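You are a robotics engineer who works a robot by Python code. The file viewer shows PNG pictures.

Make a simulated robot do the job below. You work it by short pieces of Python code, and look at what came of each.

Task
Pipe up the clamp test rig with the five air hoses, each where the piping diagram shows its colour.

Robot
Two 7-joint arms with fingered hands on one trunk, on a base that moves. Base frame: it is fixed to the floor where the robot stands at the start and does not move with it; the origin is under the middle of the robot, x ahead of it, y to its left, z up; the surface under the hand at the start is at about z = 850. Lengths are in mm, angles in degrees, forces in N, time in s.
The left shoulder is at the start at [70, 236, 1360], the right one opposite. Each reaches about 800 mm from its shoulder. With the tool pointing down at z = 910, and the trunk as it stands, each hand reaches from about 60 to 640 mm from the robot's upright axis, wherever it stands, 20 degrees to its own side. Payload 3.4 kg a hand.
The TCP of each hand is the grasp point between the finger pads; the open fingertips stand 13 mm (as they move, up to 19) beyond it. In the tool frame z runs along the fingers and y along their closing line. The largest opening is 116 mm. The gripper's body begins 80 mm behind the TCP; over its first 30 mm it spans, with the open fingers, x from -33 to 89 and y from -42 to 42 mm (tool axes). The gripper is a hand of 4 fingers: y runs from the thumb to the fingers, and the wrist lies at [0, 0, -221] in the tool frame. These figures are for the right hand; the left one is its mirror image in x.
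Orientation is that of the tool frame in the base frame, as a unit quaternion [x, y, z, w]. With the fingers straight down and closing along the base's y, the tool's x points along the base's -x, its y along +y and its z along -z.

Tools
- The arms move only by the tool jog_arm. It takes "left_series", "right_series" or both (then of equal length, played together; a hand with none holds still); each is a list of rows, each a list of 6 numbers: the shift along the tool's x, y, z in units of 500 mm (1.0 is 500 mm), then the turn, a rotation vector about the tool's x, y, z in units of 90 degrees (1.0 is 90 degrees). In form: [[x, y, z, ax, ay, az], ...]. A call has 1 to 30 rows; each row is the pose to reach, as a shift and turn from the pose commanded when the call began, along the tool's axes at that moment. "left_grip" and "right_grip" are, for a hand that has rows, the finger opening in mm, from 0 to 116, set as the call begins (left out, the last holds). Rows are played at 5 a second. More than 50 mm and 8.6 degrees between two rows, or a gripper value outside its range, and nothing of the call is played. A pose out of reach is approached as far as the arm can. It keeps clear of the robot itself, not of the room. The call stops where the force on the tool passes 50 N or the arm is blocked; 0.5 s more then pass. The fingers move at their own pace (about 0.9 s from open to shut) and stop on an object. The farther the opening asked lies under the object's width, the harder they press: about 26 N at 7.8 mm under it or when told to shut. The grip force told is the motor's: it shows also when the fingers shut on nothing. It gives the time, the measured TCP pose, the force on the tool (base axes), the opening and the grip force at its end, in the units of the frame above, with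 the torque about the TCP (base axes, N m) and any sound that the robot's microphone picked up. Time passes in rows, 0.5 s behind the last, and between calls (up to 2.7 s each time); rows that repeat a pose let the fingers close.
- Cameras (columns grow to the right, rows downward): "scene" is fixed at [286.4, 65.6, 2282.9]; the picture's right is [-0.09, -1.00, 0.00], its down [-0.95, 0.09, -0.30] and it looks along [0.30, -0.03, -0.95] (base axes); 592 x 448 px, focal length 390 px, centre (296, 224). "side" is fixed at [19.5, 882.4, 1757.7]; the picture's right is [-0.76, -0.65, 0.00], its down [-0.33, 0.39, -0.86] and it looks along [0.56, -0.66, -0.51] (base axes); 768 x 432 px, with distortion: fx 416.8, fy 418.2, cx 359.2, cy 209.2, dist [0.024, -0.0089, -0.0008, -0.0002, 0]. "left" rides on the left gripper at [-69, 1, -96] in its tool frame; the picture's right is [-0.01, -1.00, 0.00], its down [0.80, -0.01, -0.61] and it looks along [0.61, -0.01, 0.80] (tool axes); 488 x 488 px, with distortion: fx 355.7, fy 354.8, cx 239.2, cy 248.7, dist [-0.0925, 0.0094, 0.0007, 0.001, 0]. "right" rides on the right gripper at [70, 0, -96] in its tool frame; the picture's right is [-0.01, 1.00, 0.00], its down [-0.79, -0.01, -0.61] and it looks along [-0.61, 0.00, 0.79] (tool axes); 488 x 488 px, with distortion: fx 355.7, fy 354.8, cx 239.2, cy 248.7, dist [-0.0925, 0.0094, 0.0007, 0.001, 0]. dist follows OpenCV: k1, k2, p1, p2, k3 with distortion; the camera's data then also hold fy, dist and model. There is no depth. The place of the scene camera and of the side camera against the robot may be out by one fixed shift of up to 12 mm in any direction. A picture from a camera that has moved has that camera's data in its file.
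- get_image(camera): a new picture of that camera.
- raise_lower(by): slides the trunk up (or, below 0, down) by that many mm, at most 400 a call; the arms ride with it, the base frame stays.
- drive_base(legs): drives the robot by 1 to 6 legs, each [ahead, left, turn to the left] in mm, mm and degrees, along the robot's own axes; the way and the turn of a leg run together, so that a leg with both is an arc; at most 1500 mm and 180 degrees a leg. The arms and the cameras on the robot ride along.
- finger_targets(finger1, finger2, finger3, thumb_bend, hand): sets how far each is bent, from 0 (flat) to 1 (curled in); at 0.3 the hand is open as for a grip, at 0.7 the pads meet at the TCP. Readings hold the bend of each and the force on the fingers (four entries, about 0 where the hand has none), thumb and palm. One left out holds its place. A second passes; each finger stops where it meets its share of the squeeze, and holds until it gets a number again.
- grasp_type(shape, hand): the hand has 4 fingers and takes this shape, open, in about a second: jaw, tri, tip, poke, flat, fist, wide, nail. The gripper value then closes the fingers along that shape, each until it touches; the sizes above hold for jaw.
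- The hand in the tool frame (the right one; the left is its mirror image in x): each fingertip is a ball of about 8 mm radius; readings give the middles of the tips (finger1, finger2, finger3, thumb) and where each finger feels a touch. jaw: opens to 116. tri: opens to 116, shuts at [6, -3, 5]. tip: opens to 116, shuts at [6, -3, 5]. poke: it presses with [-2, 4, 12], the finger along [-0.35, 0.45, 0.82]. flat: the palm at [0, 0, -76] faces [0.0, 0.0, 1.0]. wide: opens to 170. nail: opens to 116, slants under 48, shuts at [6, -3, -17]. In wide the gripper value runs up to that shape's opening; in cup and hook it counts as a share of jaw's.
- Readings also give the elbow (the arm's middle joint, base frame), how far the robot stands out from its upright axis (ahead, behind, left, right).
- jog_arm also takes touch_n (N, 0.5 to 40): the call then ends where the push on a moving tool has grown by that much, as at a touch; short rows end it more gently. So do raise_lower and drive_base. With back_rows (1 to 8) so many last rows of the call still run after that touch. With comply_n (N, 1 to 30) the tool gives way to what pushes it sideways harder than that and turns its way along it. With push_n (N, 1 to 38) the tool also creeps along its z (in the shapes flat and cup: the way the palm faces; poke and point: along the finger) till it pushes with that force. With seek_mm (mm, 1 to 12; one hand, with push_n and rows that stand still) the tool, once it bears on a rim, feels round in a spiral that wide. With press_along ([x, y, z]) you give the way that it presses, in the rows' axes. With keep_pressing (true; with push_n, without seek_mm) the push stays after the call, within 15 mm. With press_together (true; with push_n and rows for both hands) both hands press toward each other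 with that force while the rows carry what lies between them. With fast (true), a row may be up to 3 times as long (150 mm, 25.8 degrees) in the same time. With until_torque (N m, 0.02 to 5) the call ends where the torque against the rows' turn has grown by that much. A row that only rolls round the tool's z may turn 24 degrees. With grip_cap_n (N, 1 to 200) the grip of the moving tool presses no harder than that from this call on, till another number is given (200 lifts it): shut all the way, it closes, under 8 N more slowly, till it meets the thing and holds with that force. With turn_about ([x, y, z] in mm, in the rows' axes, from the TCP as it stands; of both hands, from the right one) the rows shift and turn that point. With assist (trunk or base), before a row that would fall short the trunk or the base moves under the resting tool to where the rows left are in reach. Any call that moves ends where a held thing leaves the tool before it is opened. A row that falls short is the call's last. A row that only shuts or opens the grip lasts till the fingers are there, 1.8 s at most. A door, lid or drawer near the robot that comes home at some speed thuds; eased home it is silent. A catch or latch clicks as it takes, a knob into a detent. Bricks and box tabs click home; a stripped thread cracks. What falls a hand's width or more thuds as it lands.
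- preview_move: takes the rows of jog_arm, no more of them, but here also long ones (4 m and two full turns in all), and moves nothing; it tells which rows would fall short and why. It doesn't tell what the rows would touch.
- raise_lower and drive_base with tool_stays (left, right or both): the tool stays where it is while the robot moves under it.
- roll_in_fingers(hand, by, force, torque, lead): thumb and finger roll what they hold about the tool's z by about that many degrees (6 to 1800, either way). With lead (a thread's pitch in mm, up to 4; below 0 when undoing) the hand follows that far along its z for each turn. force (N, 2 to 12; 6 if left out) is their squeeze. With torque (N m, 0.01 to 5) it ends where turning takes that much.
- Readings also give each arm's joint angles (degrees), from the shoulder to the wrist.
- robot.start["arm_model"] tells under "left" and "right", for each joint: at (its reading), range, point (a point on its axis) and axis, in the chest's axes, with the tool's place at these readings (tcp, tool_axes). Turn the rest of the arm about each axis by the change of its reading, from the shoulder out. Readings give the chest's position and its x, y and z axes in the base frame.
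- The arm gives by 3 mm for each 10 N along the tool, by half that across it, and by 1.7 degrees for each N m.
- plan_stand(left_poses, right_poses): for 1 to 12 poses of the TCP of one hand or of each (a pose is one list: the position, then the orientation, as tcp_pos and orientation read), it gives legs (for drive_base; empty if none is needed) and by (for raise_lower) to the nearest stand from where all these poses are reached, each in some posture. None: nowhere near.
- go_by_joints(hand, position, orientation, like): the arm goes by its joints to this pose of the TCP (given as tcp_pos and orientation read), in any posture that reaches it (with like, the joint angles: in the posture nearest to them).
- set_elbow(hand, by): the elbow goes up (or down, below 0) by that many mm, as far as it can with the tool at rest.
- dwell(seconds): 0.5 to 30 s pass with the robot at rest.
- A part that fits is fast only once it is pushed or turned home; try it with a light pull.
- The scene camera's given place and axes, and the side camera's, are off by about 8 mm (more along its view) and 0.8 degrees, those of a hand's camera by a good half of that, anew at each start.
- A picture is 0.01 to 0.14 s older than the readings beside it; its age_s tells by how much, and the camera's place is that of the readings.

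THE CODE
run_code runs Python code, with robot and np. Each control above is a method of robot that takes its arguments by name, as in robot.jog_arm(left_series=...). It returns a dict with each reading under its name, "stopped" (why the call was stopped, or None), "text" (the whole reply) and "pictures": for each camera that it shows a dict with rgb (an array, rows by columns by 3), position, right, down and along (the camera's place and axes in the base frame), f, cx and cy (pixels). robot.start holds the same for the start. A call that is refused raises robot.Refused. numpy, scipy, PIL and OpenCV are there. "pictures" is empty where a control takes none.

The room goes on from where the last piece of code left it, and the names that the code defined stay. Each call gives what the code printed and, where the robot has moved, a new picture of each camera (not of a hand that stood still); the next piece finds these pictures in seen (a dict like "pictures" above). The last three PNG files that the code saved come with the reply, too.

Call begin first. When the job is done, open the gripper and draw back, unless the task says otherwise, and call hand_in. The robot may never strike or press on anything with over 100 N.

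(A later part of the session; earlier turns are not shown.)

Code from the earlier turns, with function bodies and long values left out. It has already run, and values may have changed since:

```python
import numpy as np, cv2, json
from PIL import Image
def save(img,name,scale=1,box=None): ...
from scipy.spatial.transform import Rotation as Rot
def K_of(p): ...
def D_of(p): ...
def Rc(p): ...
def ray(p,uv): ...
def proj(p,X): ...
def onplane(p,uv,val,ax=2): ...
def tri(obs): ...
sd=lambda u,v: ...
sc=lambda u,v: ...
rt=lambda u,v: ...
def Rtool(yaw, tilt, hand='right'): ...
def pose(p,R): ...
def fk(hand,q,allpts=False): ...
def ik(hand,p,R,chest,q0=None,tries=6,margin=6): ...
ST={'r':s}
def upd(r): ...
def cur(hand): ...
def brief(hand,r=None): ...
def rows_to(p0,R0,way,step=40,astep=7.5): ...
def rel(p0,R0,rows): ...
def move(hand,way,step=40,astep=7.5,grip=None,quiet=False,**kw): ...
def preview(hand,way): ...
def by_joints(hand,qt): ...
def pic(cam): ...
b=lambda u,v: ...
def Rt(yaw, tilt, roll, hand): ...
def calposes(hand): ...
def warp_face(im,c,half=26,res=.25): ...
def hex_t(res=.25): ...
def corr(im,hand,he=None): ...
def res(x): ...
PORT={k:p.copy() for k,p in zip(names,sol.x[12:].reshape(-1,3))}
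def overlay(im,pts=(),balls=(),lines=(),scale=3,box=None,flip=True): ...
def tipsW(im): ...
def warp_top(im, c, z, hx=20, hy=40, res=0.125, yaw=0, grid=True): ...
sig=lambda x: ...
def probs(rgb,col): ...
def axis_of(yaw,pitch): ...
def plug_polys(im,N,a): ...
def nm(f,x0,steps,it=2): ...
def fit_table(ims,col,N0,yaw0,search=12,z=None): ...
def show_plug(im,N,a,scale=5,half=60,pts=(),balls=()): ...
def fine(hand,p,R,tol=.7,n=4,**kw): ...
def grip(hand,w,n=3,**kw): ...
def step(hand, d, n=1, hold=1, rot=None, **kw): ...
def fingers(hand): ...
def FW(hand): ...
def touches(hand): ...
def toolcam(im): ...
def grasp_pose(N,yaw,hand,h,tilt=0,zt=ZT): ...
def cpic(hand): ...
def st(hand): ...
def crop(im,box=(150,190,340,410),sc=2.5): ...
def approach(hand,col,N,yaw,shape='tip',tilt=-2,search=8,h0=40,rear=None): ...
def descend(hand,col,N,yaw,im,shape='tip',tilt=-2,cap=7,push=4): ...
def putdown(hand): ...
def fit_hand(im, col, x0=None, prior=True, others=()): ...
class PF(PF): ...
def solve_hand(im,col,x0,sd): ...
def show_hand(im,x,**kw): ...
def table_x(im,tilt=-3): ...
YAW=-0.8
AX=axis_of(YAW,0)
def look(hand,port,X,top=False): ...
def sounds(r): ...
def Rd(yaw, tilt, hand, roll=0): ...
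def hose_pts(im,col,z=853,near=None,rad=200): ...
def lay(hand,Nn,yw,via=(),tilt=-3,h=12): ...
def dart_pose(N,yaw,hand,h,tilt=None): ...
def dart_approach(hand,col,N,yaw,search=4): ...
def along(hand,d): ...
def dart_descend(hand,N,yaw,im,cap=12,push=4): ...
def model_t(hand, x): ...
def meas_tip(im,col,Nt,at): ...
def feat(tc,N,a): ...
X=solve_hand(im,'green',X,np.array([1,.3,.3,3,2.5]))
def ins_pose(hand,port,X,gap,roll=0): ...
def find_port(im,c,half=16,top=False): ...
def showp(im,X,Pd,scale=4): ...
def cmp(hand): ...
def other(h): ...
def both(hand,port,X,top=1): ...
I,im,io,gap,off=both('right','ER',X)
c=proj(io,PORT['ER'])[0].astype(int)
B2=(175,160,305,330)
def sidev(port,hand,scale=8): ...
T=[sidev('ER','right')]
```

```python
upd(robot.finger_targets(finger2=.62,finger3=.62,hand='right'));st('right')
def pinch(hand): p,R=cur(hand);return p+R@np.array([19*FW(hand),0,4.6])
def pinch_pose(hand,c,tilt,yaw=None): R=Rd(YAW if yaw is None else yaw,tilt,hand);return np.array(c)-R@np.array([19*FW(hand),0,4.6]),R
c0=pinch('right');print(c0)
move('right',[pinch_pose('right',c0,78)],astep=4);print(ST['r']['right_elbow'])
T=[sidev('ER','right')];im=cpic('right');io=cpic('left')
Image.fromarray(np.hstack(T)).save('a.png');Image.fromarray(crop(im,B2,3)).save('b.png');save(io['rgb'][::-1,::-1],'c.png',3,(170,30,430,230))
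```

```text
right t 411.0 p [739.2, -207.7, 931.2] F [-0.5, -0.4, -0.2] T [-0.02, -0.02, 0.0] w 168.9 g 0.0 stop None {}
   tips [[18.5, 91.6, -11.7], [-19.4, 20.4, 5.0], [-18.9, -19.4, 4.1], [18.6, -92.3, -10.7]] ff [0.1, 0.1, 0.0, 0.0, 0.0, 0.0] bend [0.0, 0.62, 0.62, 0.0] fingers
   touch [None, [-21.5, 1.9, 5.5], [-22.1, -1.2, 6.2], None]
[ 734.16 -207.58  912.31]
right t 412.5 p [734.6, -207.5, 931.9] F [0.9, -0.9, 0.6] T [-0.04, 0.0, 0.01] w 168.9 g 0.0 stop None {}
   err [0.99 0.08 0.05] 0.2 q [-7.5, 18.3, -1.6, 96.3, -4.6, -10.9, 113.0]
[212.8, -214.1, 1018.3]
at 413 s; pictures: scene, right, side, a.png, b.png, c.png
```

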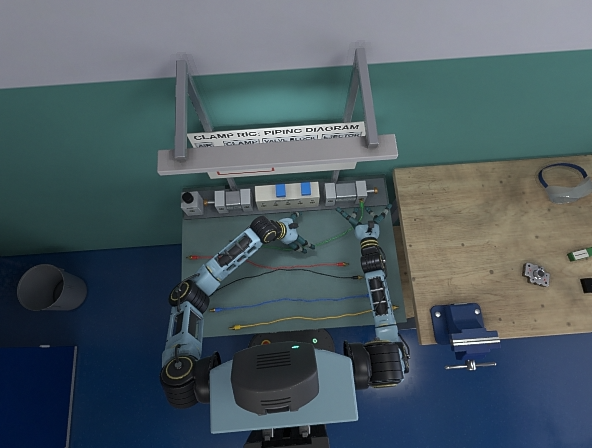

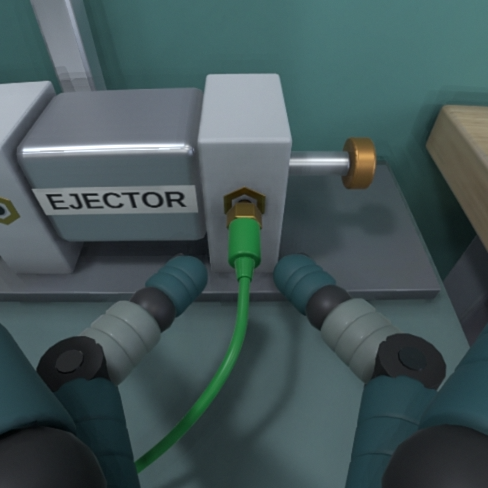

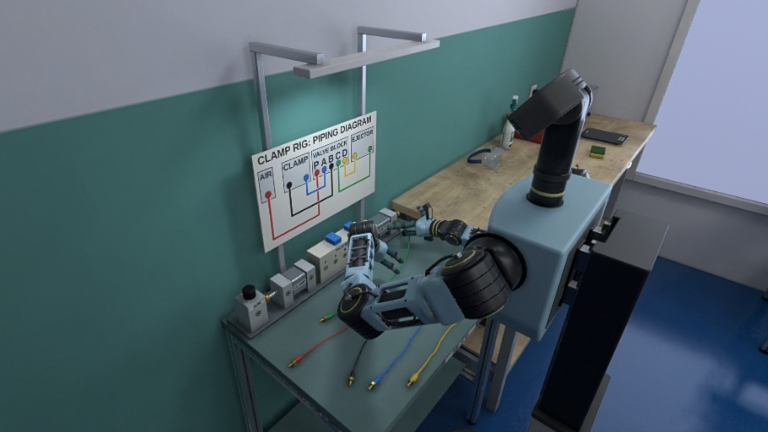

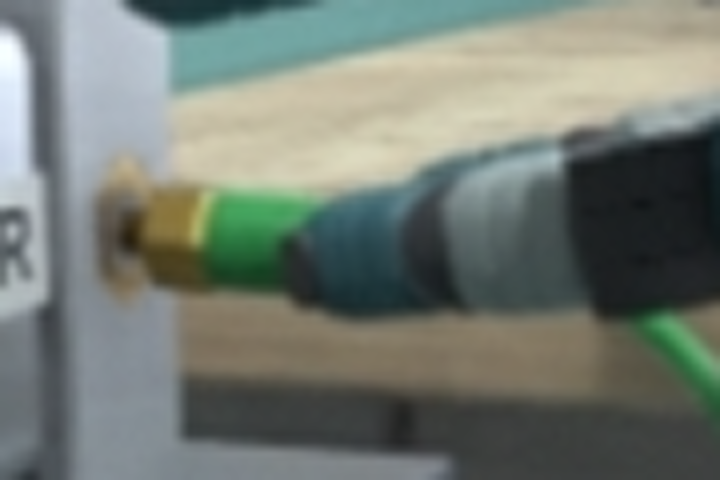

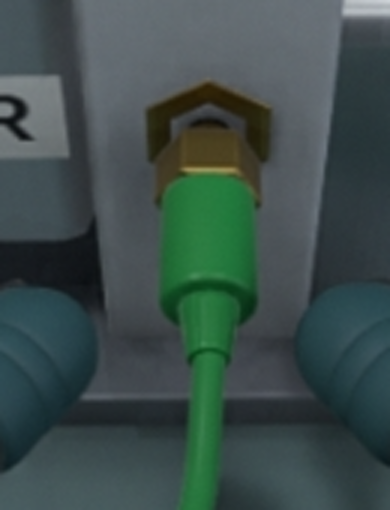

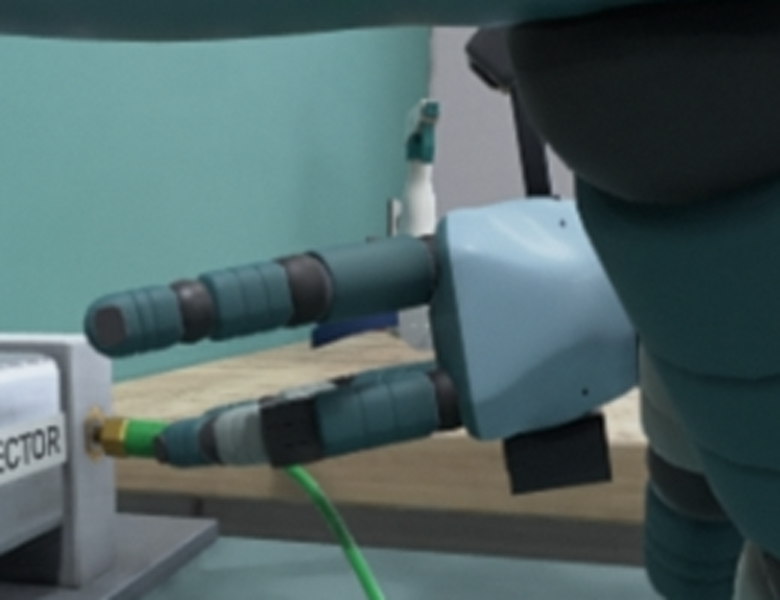

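```python
step('right',[12.8,-1.5,-.3],4,1);brief('right')
T=[crop(cpic('right'),B2,3)]
grip('right',0,8,grip_cap_n=26);st('right');T.append(crop(cpic('right'),B2,3));S=[sidev('ER','right',6)]
for i in range(3):
    r=step('right',AX*3,5,1,touch_n=12);st('right');sounds(r)
    S.append(sidev('ER','right',6))
    if r['stopped'] or ST['r']['right_wrist_force'][0]<-18:break
T.append(crop(cpic('right'),B2,3))
Image.fromarray(np.hstack(T)).save('a.png');Image.fromarray(np.hstack([x[:,:400] for x in S])).save('b.png')
```

```text
right t 413.8 p [746.2, -209.6, 932.7] F [-0.1, 0.3, -0.2] T [0.01, 0.0, -0.01] w 168.9 g 0.1 stop None {}
right t 416.0 p [746.2, -209.5, 932.8] F [0.1, -0.6, 0.3] T [0.01, -0.02, 0.0] w 42.9 g 0.0 stop None {}
   tips [[19.3, 39.3, 5.2], [-18.5, 12.5, 5.5], [-18.3, -14.3, 4.9], [18.2, -38.4, 5.3]] ff [0.1, 0.8, 0.7, 0.0, 0.0, 0.1] bend [0.48, 0.66, 0.66, 0.49] tip
   touch [None, [-20.3, 6.3, 5.6], [-19.1, -5.4, 4.7], None]
right t 419.1 p [749.5, -209.5, 933.6] F [0.3, 0.2, 1.8] T [0.03, 0.0, 0.01] w 0.0 g 26.2 stop None {}
   tips [[19.0, 7.4, 3.8], [-19.0, 9.7, 3.8], [-19.4, -10.7, 4.2], [17.6, -1.9, 3.0]] ff [0.0, 22.2, 21.7, 0.0, 0.0, 0.0] bend [0.71, 0.69, 0.68, 0.7] tip
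   touch [None, [-19.8, 5.9, 4.3], [-19.7, -7.1, 3.6], None]
right t 420.5 p [750.4, -209.6, 932.6] F [-6.1, 0.1, 2.8] T [0.0, 0.1, -0.01] w 0.0 g 26.1 stop None {}
   tips [[19.0, 7.4, 3.8], [-19.0, 9.7, 3.8], [-19.4, -10.7, 4.2], [17.6, -1.9, 3.0]] ff [0.0, 24.2, 24.0, 0.0, 0.1, 0.0] bend [0.71, 0.69, 0.68, 0.7] tip
   touch [None, [-19.9, 5.1, 3.0], [-20.2, -6.3, 4.7], None]
right t 421.9 p [750.9, -209.6, 932.4] F [-11.1, 0.3, 3.5] T [0.0, 0.21, 0.01] w 0.0 g 26.4 stop None {}
   tips [[19.0, 7.4, 3.8], [-19.0, 9.7, 3.8], [-19.4, -10.7, 4.2], [17.6, -1.9, 3.0]] ff [0.0, 25.8, 25.5, 0.1, 0.1, 0.0] bend [0.71, 0.69, 0.68, 0.7] tip
   touch [None, [-20.6, 5.1, 2.9], [-19.6, -7.1, 4.3], None]
at 422 s; pictures: scene, right, side, a.png, b.png
```

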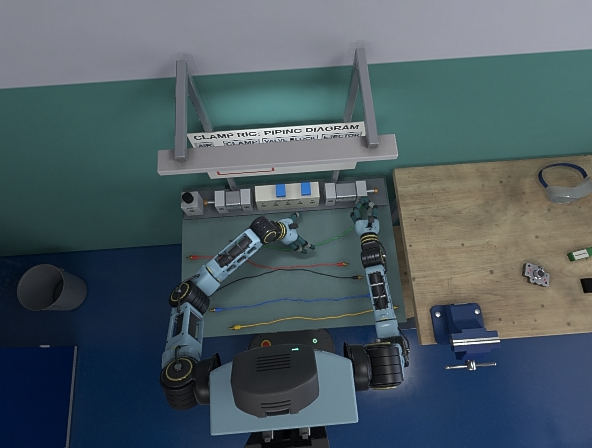

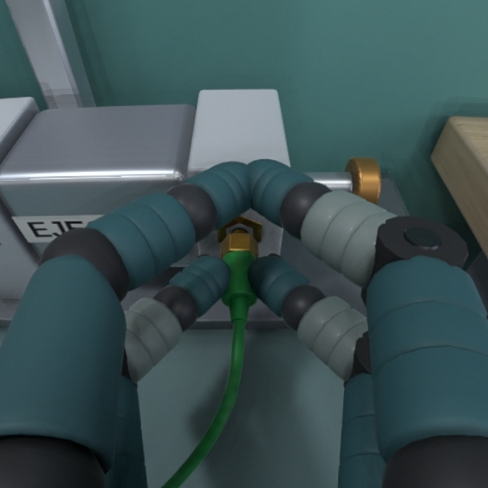

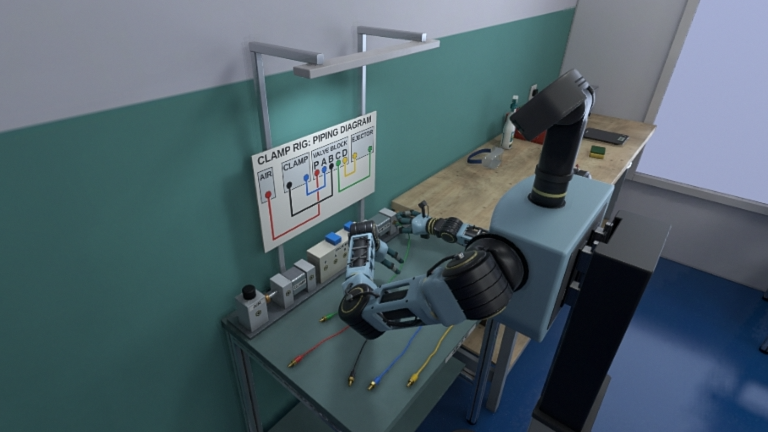

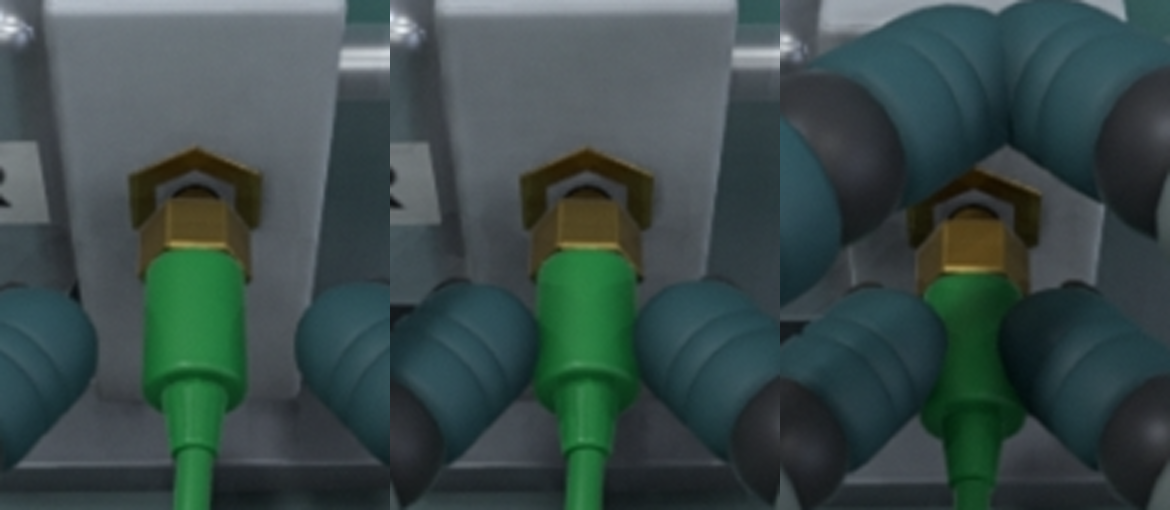

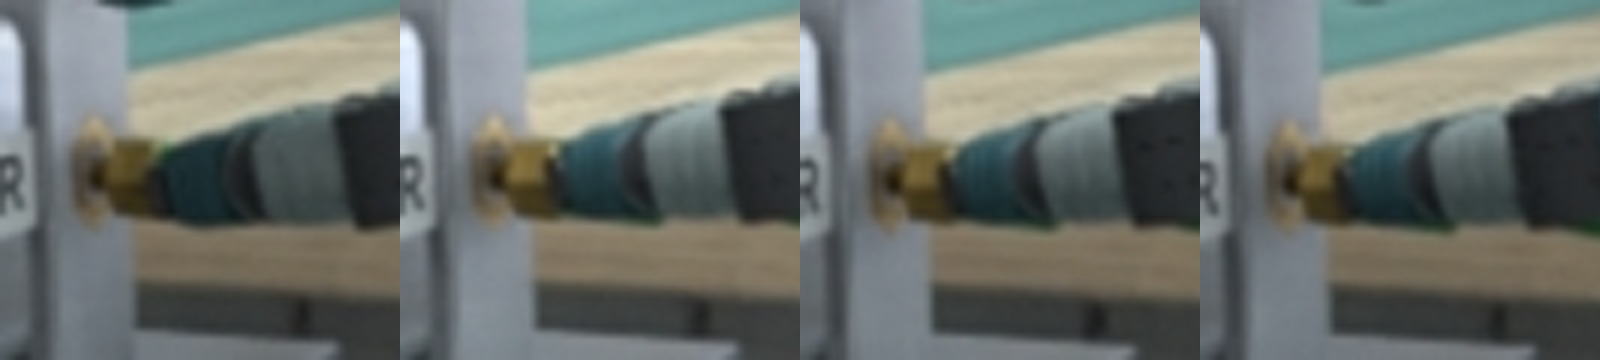

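```python
step('right',AX*-6,3,1);st('right')
grip('right',22,6);st('right')
step('right',[-2,0,-2.5],2,1);brief('right');S=[sidev('ER','right',6)]
grip('right',0,10,grip_cap_n=26);st('right');T=[crop(cpic('right'),B2,3)];S.append(sidev('ER','right',6))
for i in range(4):
    r=step('right',AX*3,4,1,touch_n=12);st('right');sounds(r)
    if r['stopped'] or ST['r']['right_wrist_force'][0]<-18 or abs(ST['r']['right_wrist_force'][2])>3.5:break
S.append(sidev('ER','right',6));T.append(crop(cpic('right'),B2,3))
Image.fromarray(np.hstack(T)).save('a.png');Image.fromarray(np.hstack([x[:,:400] for x in S])).save('b.png')
```

```text
right t 422.8 p [750.2, -209.2, 932.4] F [-0.4, -1.6, 3.5] T [-0.05, -0.01, -0.02] w 0.0 g 26.1 stop None {}
   tips [[19.0, 7.4, 3.8], [-19.0, 9.7, 3.8], [-19.4, -10.7, 4.2], [17.6, -1.9, 3.0]] ff [0.0, 25.2, 23.2, 0.0, 0.0, 0.0] bend [0.71, 0.69, 0.68, 0.7] tip
   touch [None, [-19.6, 4.9, 3.7], [-20.1, -6.7, 3.9], None]
right t 425.6 p [749.5, -209.1, 933.5] F [0.9, -0.3, 0.7] T [0.05, 0.0, -0.02] w 20.7 g 0.0 stop None {}
   tips [[19.0, 18.8, 4.9], [-19.1, 18.8, 5.5], [-18.9, -18.5, 5.1], [18.6, -18.1, 4.7]] ff [0.0, 0.1, 0.0, 0.0, 0.0, 0.1] bend [0.63, 0.63, 0.62, 0.63] tip
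   touch [None, [-19.6, 4.9, 3.7], [-20.1, -6.7, 3.9], None]
right t 426.4 p [749.0, -209.8, 930.3] F [0.5, -0.3, -0.2] T [-0.01, 0.0, 0.0] w 20.7 g 0.1 stop None {}
right t 429.1 p [749.1, -209.7, 929.5] F [2.8, -0.1, 1.6] T [0.02, -0.05, 0.03] w 0.7 g 25.9 stop None {}
   tips [[19.2, 7.7, 3.6], [-19.1, 9.4, 3.7], [-18.8, -11.8, 4.3], [17.5, -2.3, 3.6]] ff [0.1, 22.8, 22.4, 0.1, 0.0, 0.0] bend [0.71, 0.69, 0.67, 0.7] tip
   touch [None, [-17.9, 5.6, 3.7], [-18.8, -8.1, 4.2], None]
right t 430.3 p [749.5, -209.6, 929.5] F [-1.4, -0.9, 1.0] T [-0.02, 0.03, 0.01] w 0.7 g 25.7 stop None {}
   tips [[19.2, 7.7, 3.6], [-19.1, 9.4, 3.7], [-18.8, -11.8, 4.3], [17.5, -2.3, 3.6]] ff [0.0, 23.8, 23.1, 0.0, 0.0, 0.1] bend [0.71, 0.69, 0.67, 0.7] tip
   touch [None, [-17.8, 4.9, 4.7], [-19.4, -8.4, 3.7], None]
right t 431.5 p [750.1, -209.7, 928.9] F [-9.1, -0.1, 0.1] T [0.02, 0.14, -0.02] w 0.8 g 25.9 stop None {}
   tips [[19.2, 7.7, 3.6], [-19.1, 9.4, 3.7], [-18.8, -11.8, 4.3], [17.5, -2.3, 3.6]] ff [0.1, 26.4, 25.4, 0.0, 0.0, 0.0] bend [0.71, 0.69, 0.68, 0.7] tip
   touch [None, [-17.9, 5.7, 4.1], [-18.5, -8.1, 3.6], None]
right t 432.8 p [751.2, -208.7, 929.4] F [-14.4, -1.7, 0.6] T [-0.01, 0.24, 0.0] w 0.9 g 26.1 stop None {}
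   tips [[19.2, 7.7, 3.6], [-19.1, 9.4, 3.7], [-18.8, -11.8, 4.3], [17.5, -2.3, 3.6]] ff [0.0, 28.0, 26.9, 0.1, 0.0, 0.1] bend [0.71, 0.69, 0.68, 0.7] tip
   touch [None, [-18.4, 4.7, 3.7], [-18.9, -8.0, 4.2], None]
right t 434.0 p [751.7, -209.9, 928.9] F [-15.6, -0.8, 2.0] T [-0.01, 0.29, 0.02] w 0.9 g 25.6 stop None {}
   tips [[19.2, 7.7, 3.6], [-19.1, 9.4, 3.7], [-19.1, -11.6, 2.5], [17.5, -2.3, 3.6]] ff [0.0, 29.2, 27.5, 0.0, 0.0, 0.0] bend [0.71, 0.69, 0.68, 0.7] tip
   touch [None, [-17.4, 5.0, 4.3], [-19.5, -7.9, 3.0], None]
at 434 s; pictures: scene, right, side, a.png, b.png
```

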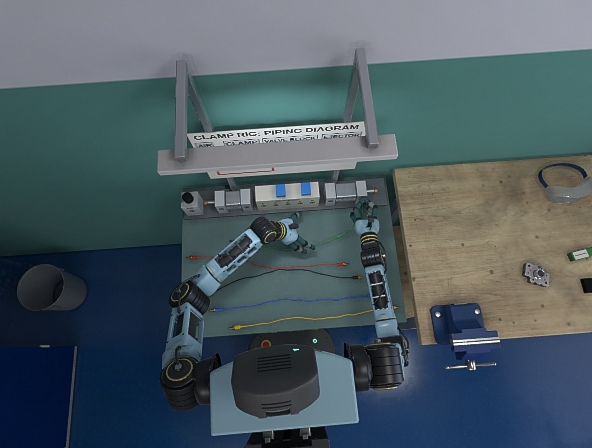

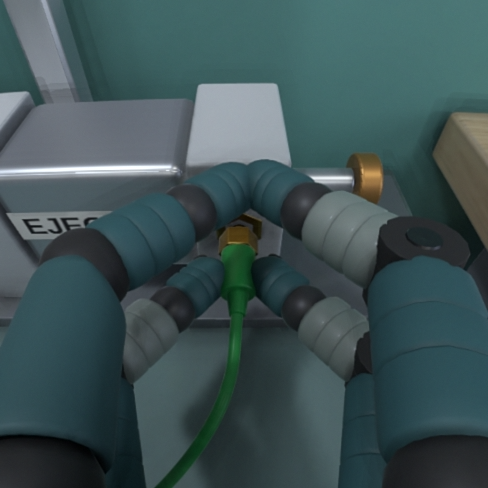

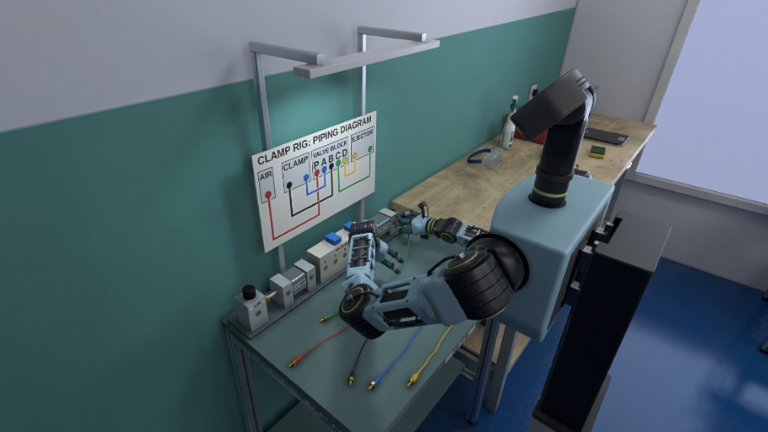

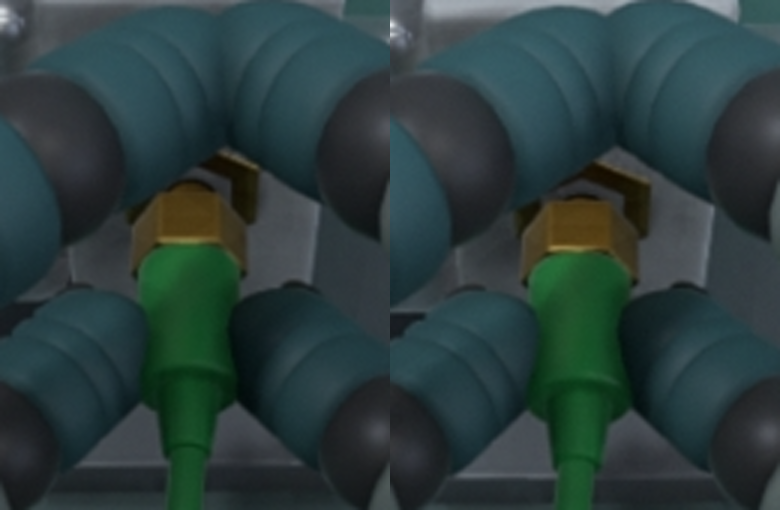

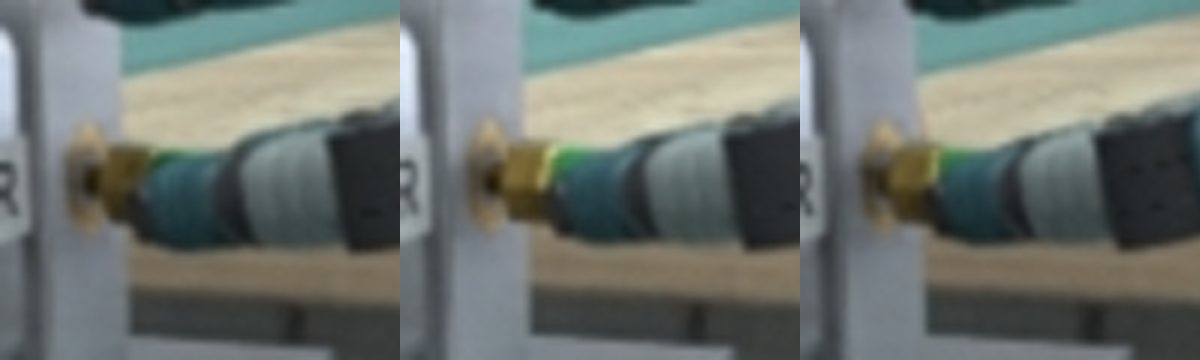

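```python
S=[]
for i in range(4):
    r=step('right',AX*2.5,4,1,touch_n=12);st('right');sounds(r);S.append(sidev('ER','right',6))
    if r['stopped'] or ST['r']['right_wrist_force'][0]<-23 or abs(ST['r']['right_wrist_force'][2])>5:break
print(r['text'][-600:])
Image.fromarray(crop(cpic('right'),B2,3)).save('a.png');Image.fromarray(np.hstack([x[:,:400] for x in S])).save('b.png')
```

```text
right t 435.2 p [755.0, -209.7, 929.5] F [-14.2, -1.4, 1.2] T [-0.01, 0.27, -0.02] w 0.9 g 26.3 stop None {'heard': 'snap'}
   tips [[19.2, 7.7, 3.6], [-19.1, 9.4, 3.7], [-19.1, -11.6, 2.5], [17.5, -2.3, 3.6]] ff [0.1, 29.2, 27.1, 0.1, 0.0, 0.1] bend [0.71, 0.69, 0.68, 0.7] tip
   touch [None, [-17.6, 4.7, 4.1], [-18.8, -8.8, 3.0], None]
   SOUND ['heard: snap']
right t 436.4 p [755.5, -210.0, 929.8] F [-19.2, -1.0, 1.0] T [-0.02, 0.35, 0.02] w 0.9 g 26.0 stop None {'heard': 'snap'}
   tips [[19.2, 7.7, 3.6], [-19.1, 9.4, 3.7], [-19.1, -11.6, 2.5], [17.5, -2.3, 3.6]] ff [0.0, 29.6, 28.8, 0.0, 0.1, 0.1] bend [0.71, 0.69, 0.68, 0.7] tip
   touch [None, [-17.5, 4.1, 3.6], [-19.2, -8.2, 3.1], None]
right t 437.6 p [757.0, -210.8, 930.1] F [-20.9, -0.7, 2.7] T [-0.03, 0.41, 0.03] w 1.1 g 26.1 stop None {'heard': 'snap'}
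   tips [[19.2, 7.7, 3.6], [-18.9, 10.2, 3.0], [-19.1, -11.6, 2.5], [17.5, -2.3, 3.6]] ff [0.0, 30.8, 29.5, 0.0, 0.1, 0.0] bend [0.71, 0.69, 0.68, 0.7] tip
   touch [None, [-18.3, 4.4, 3.0], [-19.2, -8.3, 2.3], None]
right t 438.8 p [757.5, -210.7, 930.1] F [-25.1, 0.5, 1.6] T [0.02, 0.37, -0.02] w 1.5 g 25.5 stop None {'heard': 'snap'}
   tips [[19.2, 7.7, 3.6], [-18.9, 10.2, 3.0], [-19.1, -11.6, 2.5], [17.5, -2.3, 3.6]] ff [0.0, 30.8, 30.6, 0.1, 0.1, 0.0] bend [0.71, 0.69, 0.68, 0.7] tip
   touch [None, [-18.1, 5.4, 2.9], [-19.0, -6.9, 3.0], None]
.8, 30.6, 0.1, 0.1, 0.0]
right_fingertips: [[19.2, 7.7, 3.6], [-18.9, 10.2, 3.0], [-19.1, -11.6, 2.5], [17.5, -2.3, 3.6]]
right_touch: [-, [-18.1, 5.4, 2.9], [-19.0, -6.9, 3.0], -]
right_joint angles: [-1.0, 19.0, -3.7, 89.6, -2.5, -11.3, 112.0]
right_elbow: [240.7, -214.7, 1019.9]
right joints allow a turn about the tool's z of: [150.0, -360.0]
trunk travel left (down, up): [-786.0, 154.0]
robot x, y, heading: [154.5, 106.9, -0.4]
stands out: [630.0, 263.0, 342.0, 383.0]
chest position: [144.2, 109.2, 1279.3]
chest axes: [[1.0, -0.0019, 0.0033], [0.0019, 1.0, 0.0007], [-0.0033, -0.0007, 1.0]]
at 439 s; pictures: scene, right, side, a.png, b.png
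```

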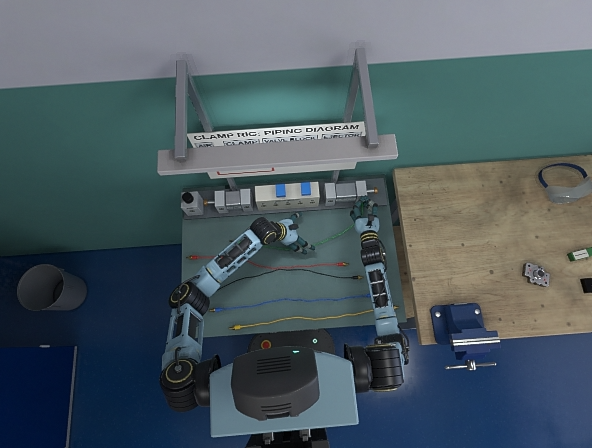

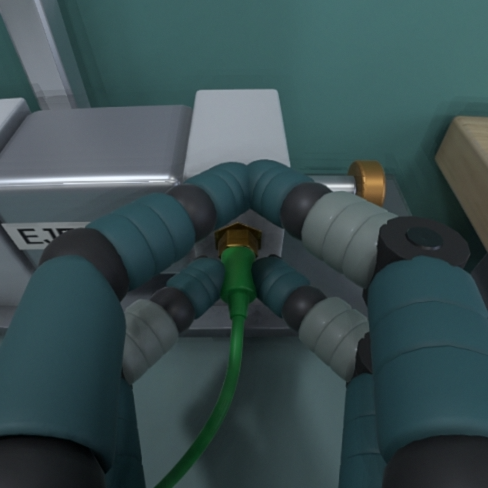

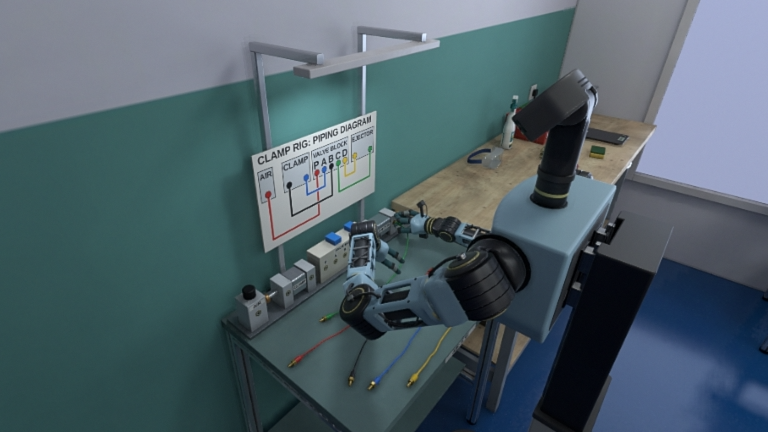

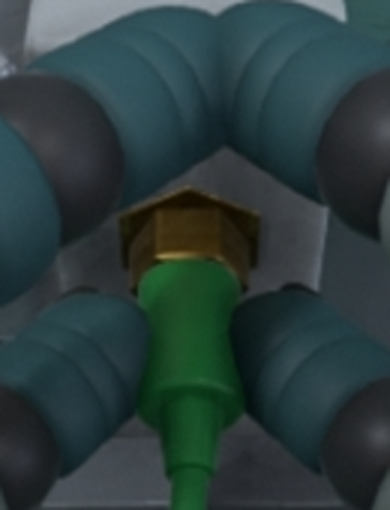

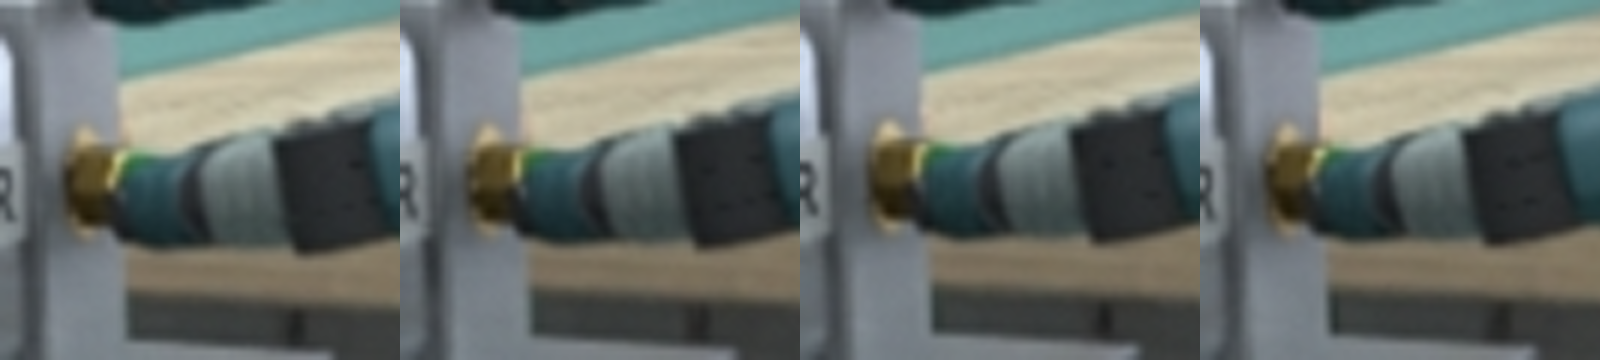

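```python
def upd(r):
    d={k:v for k,v in ST['r'].items() if k not in('heard','left_touch','right_touch')};ST['r']={**d,**r};return r
def Fx(hand): return ST['r'][hand+'_wrist_force'][0]
def pull_release(hand,port):
    step(hand,AX*(Fx(hand)*.42),4,2);brief(hand)
    step(hand,AX*-3.2,3,2);brief(hand)
    step(hand,AX*(Fx(hand)*.42),2,2);brief(hand)
    grip(hand,22,6)
    r=step(hand,AX*-22+[0,0,6],4,0);r=step(hand,AX*-10+[0,0,20],3,0);brief(hand)
pull_release('right','ER')
grip('right',50,4)
im=cpic('right');c=proj(im,PORT['ER'])[0].astype(int)
Image.fromarray(overlay(im,scale=5,box=(c[0]-50,c[1]-30,c[0]+50,c[1]+66))).save('a.png');Image.fromarray(sidev('ER','right')).save('b.png')
```

```text
right t 440.1 p [755.9, -210.4, 930.0] F [-7.1, -2.3, 2.5] T [0.01, 0.15, 0.02] w 1.4 g 26.0 stop None {}
right t 441.2 p [754.9, -210.2, 930.3] F [-0.8, -1.1, 1.9] T [-0.02, 0.03, 0.0] w 1.3 g 26.0 stop None {}
right t 442.1 p [754.8, -210.2, 930.1] F [-0.7, -1.7, 3.5] T [-0.04, 0.02, 0.04] w 1.3 g 26.0 stop None {}
right t 446.4 p [722.1, -210.1, 954.1] F [-0.8, -0.6, -0.9] T [0.02, 0.0, 0.01] w 22.3 g 0.1 stop None {}
at 448 s; pictures: scene, right, left, side, a.png, b.png
```

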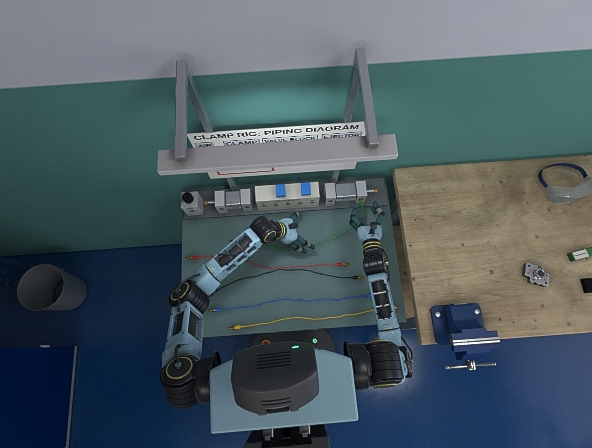

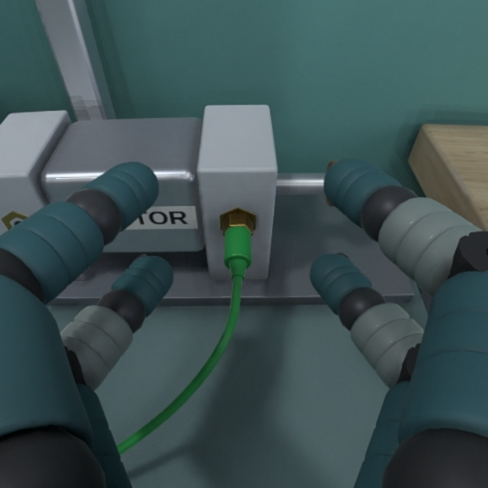

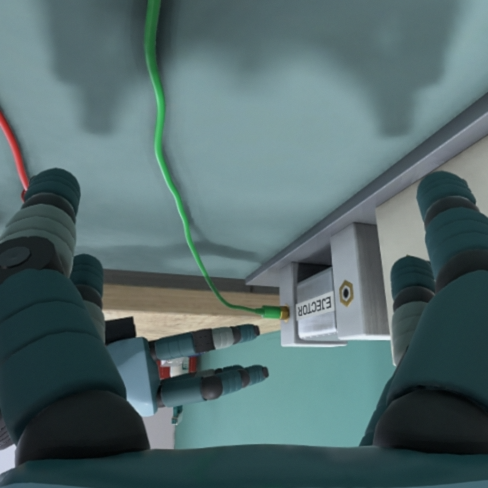

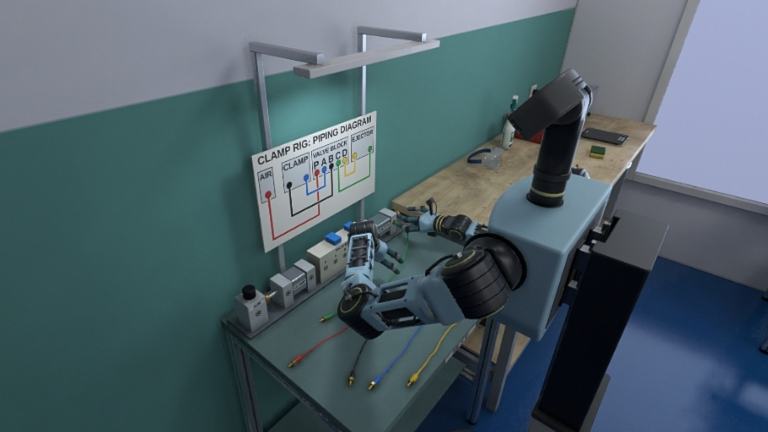

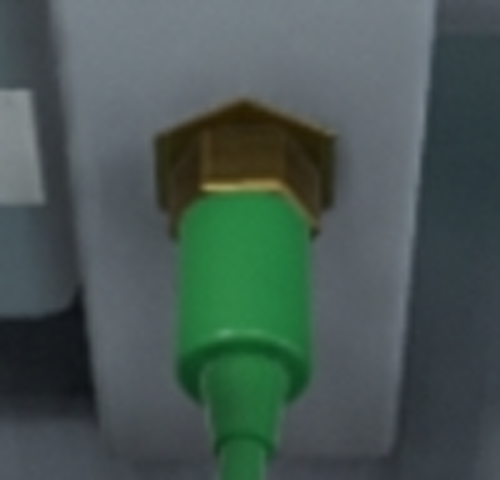

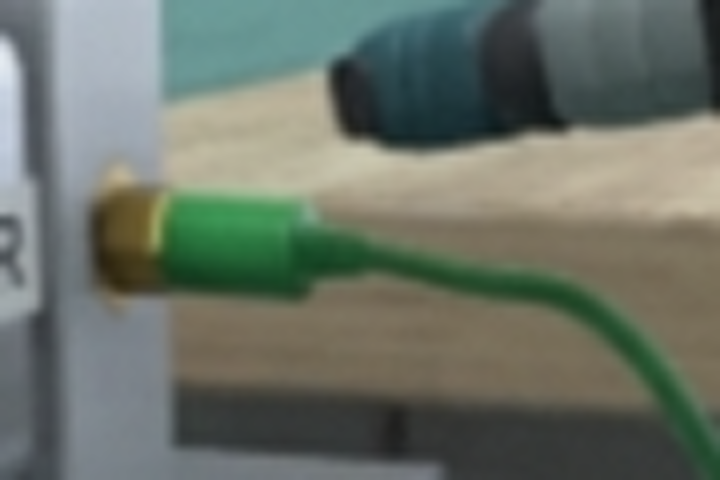

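```python
move('right',[([660,-200,1000],Rd(0,62,'right'))],quiet=True)
move('left',[([620,240,1000],Rtool(-45,20,'left')),([560,340,1020],Rtool(0,5,'left'))],step=35,astep=7)
im=cpic('left')
def find_plug(im,col,region=None):
    # coarse: thickest blob of the colour, heading toward the neighbouring brass
    b,c=probs(im['rgb'],col);out=[]
    m=(c>.5).astype(np.uint8);dt=cv2.distanceTransform(m,cv2.DIST_L2,3)
    v,u=np.unravel_index(np.argmax(dt),dt.shape);S_=onplane(im,(u,v),857)
    best=max(range(-180,180,15),key=lambda yw:PF(im,col,S_,S=1).score(S_+axis_of(yw,0)*17,axis_of(yw,0)))
    return fit_table([im],col,S_+axis_of(best,0)*17,best,4)
N,yaw,sc_=find_plug(im,'green');print(N,yaw,sc_);NG,YG=N,yaw
ch=np.array(ST['r']['chest position'])
for yw in (yaw,):
    p,R=dart_pose(N,yw,'right',0);q,e=ik('right',p,R,ch,q0=ST['r']['right_joint angles'],tries=1);print(q,e,fk('right',q,True)[2][3]+ch)
preview('right',[([640,100,960],Rd(40,62,'right')),dart_pose(N,yaw,'right',40),dart_pose(N,yaw,'right',0)])
```

```text
left t 452.8 p [560.3, 338.8, 1021.6] F [0.2, 0.5, -0.1] T [0.0, 0.0, 0.0] w 115.6 g 0.0 stop None {}
   err [ 0.3 -1.2  1.6] 0.5 q [42.4, 57.8, -44.5, 124.5, 67.6, -101.6, -36.4]
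[666.8  277.48 857.  ] 76.12967459794663 455.02818673100893
[ 29.15  -4.38 -40.02  55.58  73.03 -43.08  18.93] 0.0015578754469186633 [ 371.12  -88.81 1053.32]
every row is in reach
right fingertips at the last pose, as now bent (base frame): [[701.0, 270.0, 893.0], [697.0, 253.0, 859.0], [632.0, 268.0, 859.0], [636.0, 285.0, 892.0]]
at 453 s; pictures: scene, right, left, side
```

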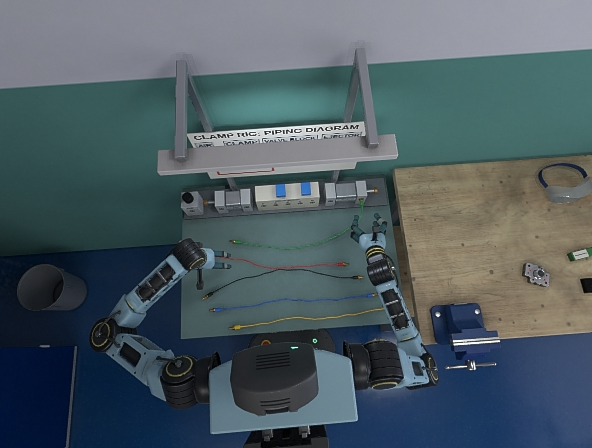

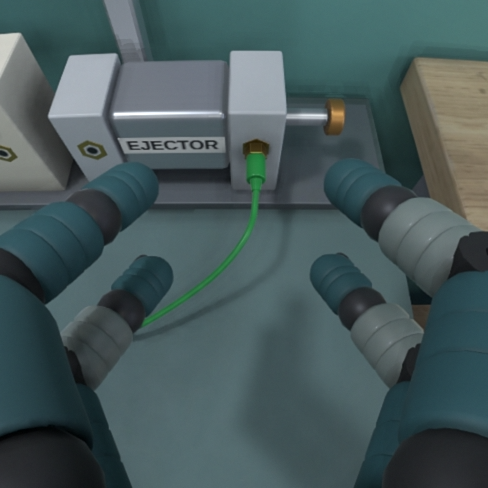

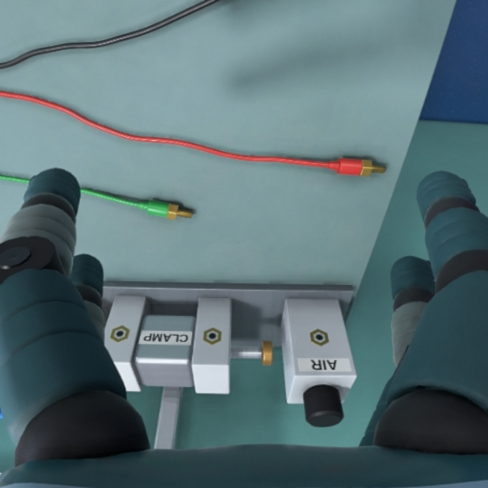

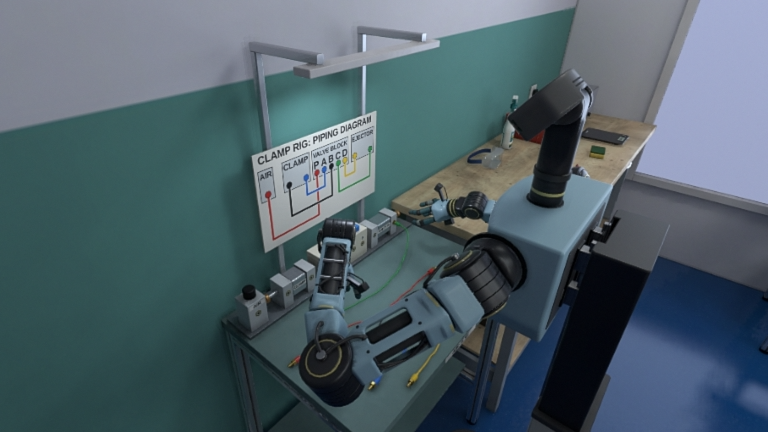

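```python
move('left',[([530,500,1080],Rtool(0,5,'left'))],quiet=True)
TD=65;SG=18.5
def dart_pose(N,yaw,hand,h,tilt=None):
    R=Rd(yaw,tilt or TD,hand);c=np.r_[(N-axis_of(yaw,0)*SG)[:2],850.5+7.4+h]
    return c-R@np.array([19*FW(hand),0,4.6]),R
move('right',[([660,20,985],Rd(25,TD,'right')),([650,190,960],Rd(60,TD,'right'))],grip=25,step=30,astep=6)
N,yaw,im,T=dart_approach('right','green',NG,YG)
Image.fromarray(T[1]).save('a.png')
```

```text
right t 457.9 p [651.2, 191.2, 960.6] F [0.1, 0.5, 0.3] T [0.0, -0.02, -0.01] w 25.1 g 0.0 stop None {}
   err [1.2 1.2 0.6] 0.5 q [27.9, 24.5, -56.0, 97.9, 47.4, -29.4, 77.5]
fit [666.04 277.95 857.  ] 76.2 436 elbow [403.5, -146.4, 1072.7] [39.4, 8.9, -62.5, 65.9, 93.5, -31.7, 27.1]
fit [665.86 276.76 857.  ] 75.8 439 elbow [392.6, -130.8, 1067.8] [36.5, 6.0, -60.3, 60.4, 96.3, -31.8, 18.5]
at 461 s; pictures: scene, right, left, side, a.png
```

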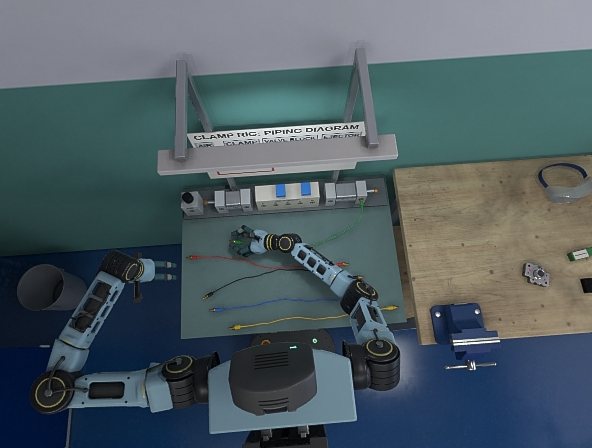

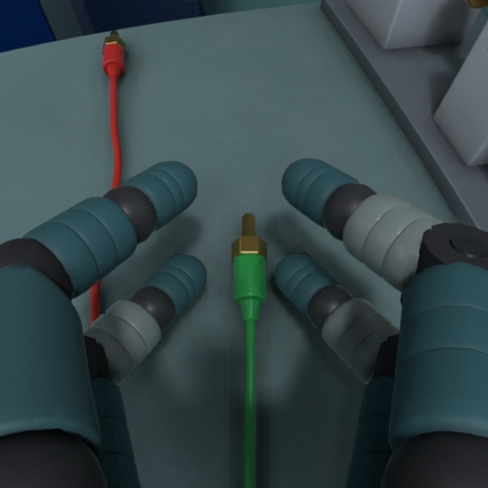

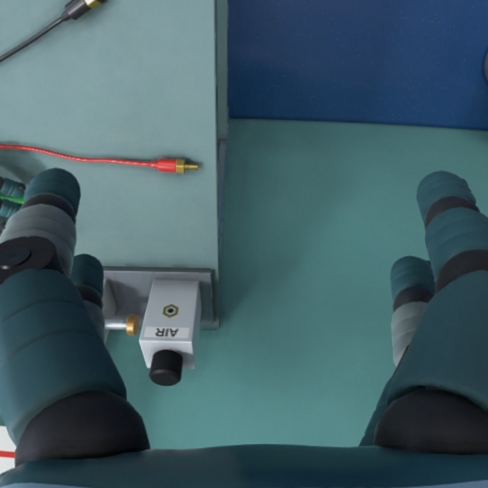

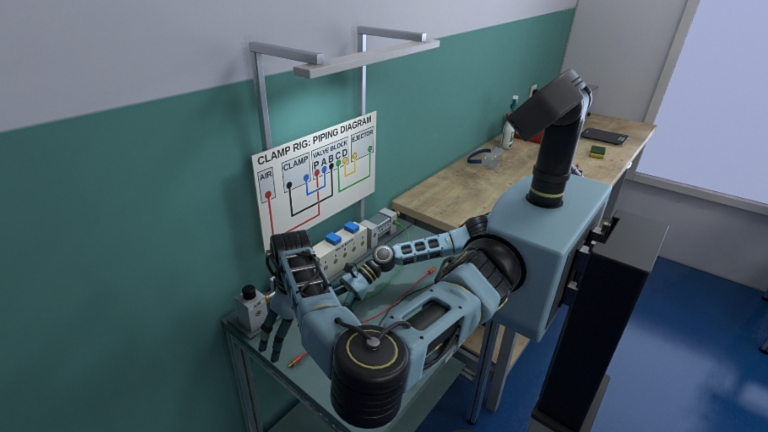

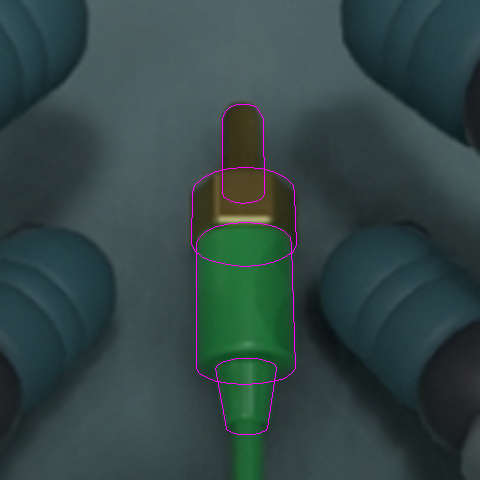

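```python
def ft(hand,**kw): return upd(robot.finger_targets(hand=hand,**kw))
def touch_off(hand,n=3):
    xs=[]
    for i in range(n):
        r=upd(robot.dwell(seconds=.5));t=r.get(hand+'_touch')
        if t and t[1] is not None and t[2] is not None: xs+=[t[1][0],t[2][0]]
    if not xs: return None
    return (np.mean(xs)-19.1*FW(hand))*FW(hand)*1.9   # + : tips above the plug's axis
def dart_grab(hand,col,N,yaw,im):
    p,R=dart_pose(N,yaw,hand,5);d=p-im['tcp'][0];rot=np.degrees(Rot.from_matrix(R@im['tcp'][1].T).as_rotvec())
    step(hand,d,2,rot=rot);r=step(hand,[0,0,-11],9,0,touch_n=3)
    upd(robot.jog_arm(**{hand+'_series':[[0]*6]*5},push_n=4,press_along=along(hand,[0,0,-1])))
    upd(robot.jog_arm(**{hand+'_series':[[0]*6]*10,hand+'_grip':0},push_n=4,press_along=along(hand,[0,0,-1]),grip_cap_n=12));st(hand)
    print('pinch',pinch(hand))
    ft(hand,finger1=.55,thumb_bend=.55);im=cpic(hand)
    X=solve_hand(im,col,np.array([0,-.9,SG,0,0]),np.array([2,.01,3,5,.01]));I=show_hand(im,X,half=62,scale=3)
    grip(hand,0,6,grip_cap_n=16);step(hand,[0,0,12],2,1);print('tips above axis',touch_off(hand),ST['r'][hand+'_finger forces'])
    return X,I
def spread(hand):
    for i in range(5):
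        ft(hand,finger1=0,thumb_bend=0);b=ST['r'][hand+'_bend']
        if b[0]<.03 and b[3]<.03:break
def ins_pose(hand,port,X,gap,roll=0):
    N,a=model_t(hand,X);R=Rd(YAW-X[3],TD-X[4],hand,roll)
    return PORT[port]-AX*gap-R@(N+14*a),R
def to_port(hand,col,port,X,via):
    p,R=ins_pose(hand,port,X,50)
    r=move(hand,list(via)+[(p+[0,0,10],R),(p,R)],step=14,astep=4);fingers(hand)
    spread(hand);fingers(hand)
    im=cpic(hand);X=solve_hand(im,col,X,np.array([1,.3,.3,3,2.5]));return X,show_hand(im,X,half=62,scale=3)
X,I1=dart_grab('right','green',N,yaw,im)
X,I2=to_port('right','green','C',X,[([665,240,930],Rd(65,TD,'right')),([660,150,1000],Rd(30,TD,'right')),([640,20,1020],Rd(0,TD,'right')),([650,10,960],Rd(0,TD,'right'))])
Image.fromarray(np.hstack([I1,I2])).save('a.png');print(ST['r']['right_elbow'])
```

```text
right t 469.4 p [664.1, 264.7, 878.5] F [0.2, -0.7, 3.5] T [0.0, -0.04, -0.01] w 2.6 g 12.0 stop None {}
   tips [[18.2, 4.8, 3.4], [-18.9, 11.0, 4.2], [-19.0, -12.2, 4.6], [18.0, -5.7, 3.0]] ff [0.0, 13.7, 12.7, 0.0, 0.0, 0.0] bend [0.72, 0.68, 0.68, 0.73] tip
   touch [None, [-20.3, 7.7, 5.3], [-19.2, -7.4, 5.2], None]
pinch [663.2  260.96 859.33]
meas [202.08 238.63 239.18] x [ 0.31 -0.9  18.43  0.66 -0.  ] tip [-6.11 -0.69 34.37]
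tips above axis -0.19000000000000944 [0.0, 14.6, 14.5, 0.1, 0.1, 0.1]
right t 482.3 p [694.0, 15.4, 931.3] F [0.1, 0.3, -0.1] T [-0.01, -0.01, -0.01] w 1.2 g 16.0 stop None {}
   err [-3.25 -1.28 -0.23] 0.3 q [-5.4, -0.8, -26.0, 103.8, -40.1, -42.9, 130.9]
   tips [[19.6, 4.1, 3.9], [-19.3, 4.7, 3.1], [-20.3, -5.6, 2.8], [17.9, -6.1, 3.2]] ff [0.0, 0.0, 0.1, 0.1, 0.0, 0.1] bend [0.72, 0.72, 0.71, 0.73] tip
   tips [[19.3, 91.1, -10.8], [-19.2, 4.9, 1.5], [-20.3, -5.6, 2.8], [19.7, -92.8, -11.6]] ff [0.0, 0.1, 0.1, 0.1, 0.0, 0.1] bend [0.02, 0.72, 0.71, 0.0] fingers
Traceback (most recent call last):
  File "code68", line 33, in <module>
    X,I2=to_port('right','green','C',X,[([665,240,930],Rd(65,TD,'right')),([660,150,1000],Rd(30,TD,'right')),([640,20,1020],Rd(0,TD,'right')),([650,10,960],Rd(0,TD,'right'))])
         ~~~~~~~^^^^^^^^^^^^^^^^^^^^^^^^^^^^^^^^^^^^^^^^^^^^^^^^^^^^^^^^^^^^^^^^^^^^^^^^^^^^^^^^^^^^^^^^^^^^^^^^^^^^^^^^^^^^^^^^^^^^^^^^^^^^^^^^^^^^^^^^^^^^^^^^^^^^^^^^^^^^^^^
  File "code68", line 31, in to_port
    im=cpic(hand);X=solve_hand(im,col,X,np.array([1,.3,.3,3,2.5]));return X,show_hand(im,X,half=62,scale=3)
                    ~~~~~~~~~~^^^^^^^^^^^^^^^^^^^^^^^^^^^^^^^^^^^^
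  File "code38", line 22, in solve_hand
    hand=im['hand'];m=np.array(meas_tip(im,col,*model_t(hand,x0)));tc=toolcam(im)
                               ~~~~~~~~^^^^^^^^^^^^^^^^^^^^^^^^^^
  File "code53", line 13, in meas_tip
    n,lab,stt,_=cv2.connectedComponentsWithStats(m);k=1+np.argmax(stt[1:,4]);m=lab==k
                                                        ~~~~~~~~~^^^^^^^^^^^
ValueError: attempt to get argmax of an empty sequence
at 486 s; pictures: scene, right, side
```

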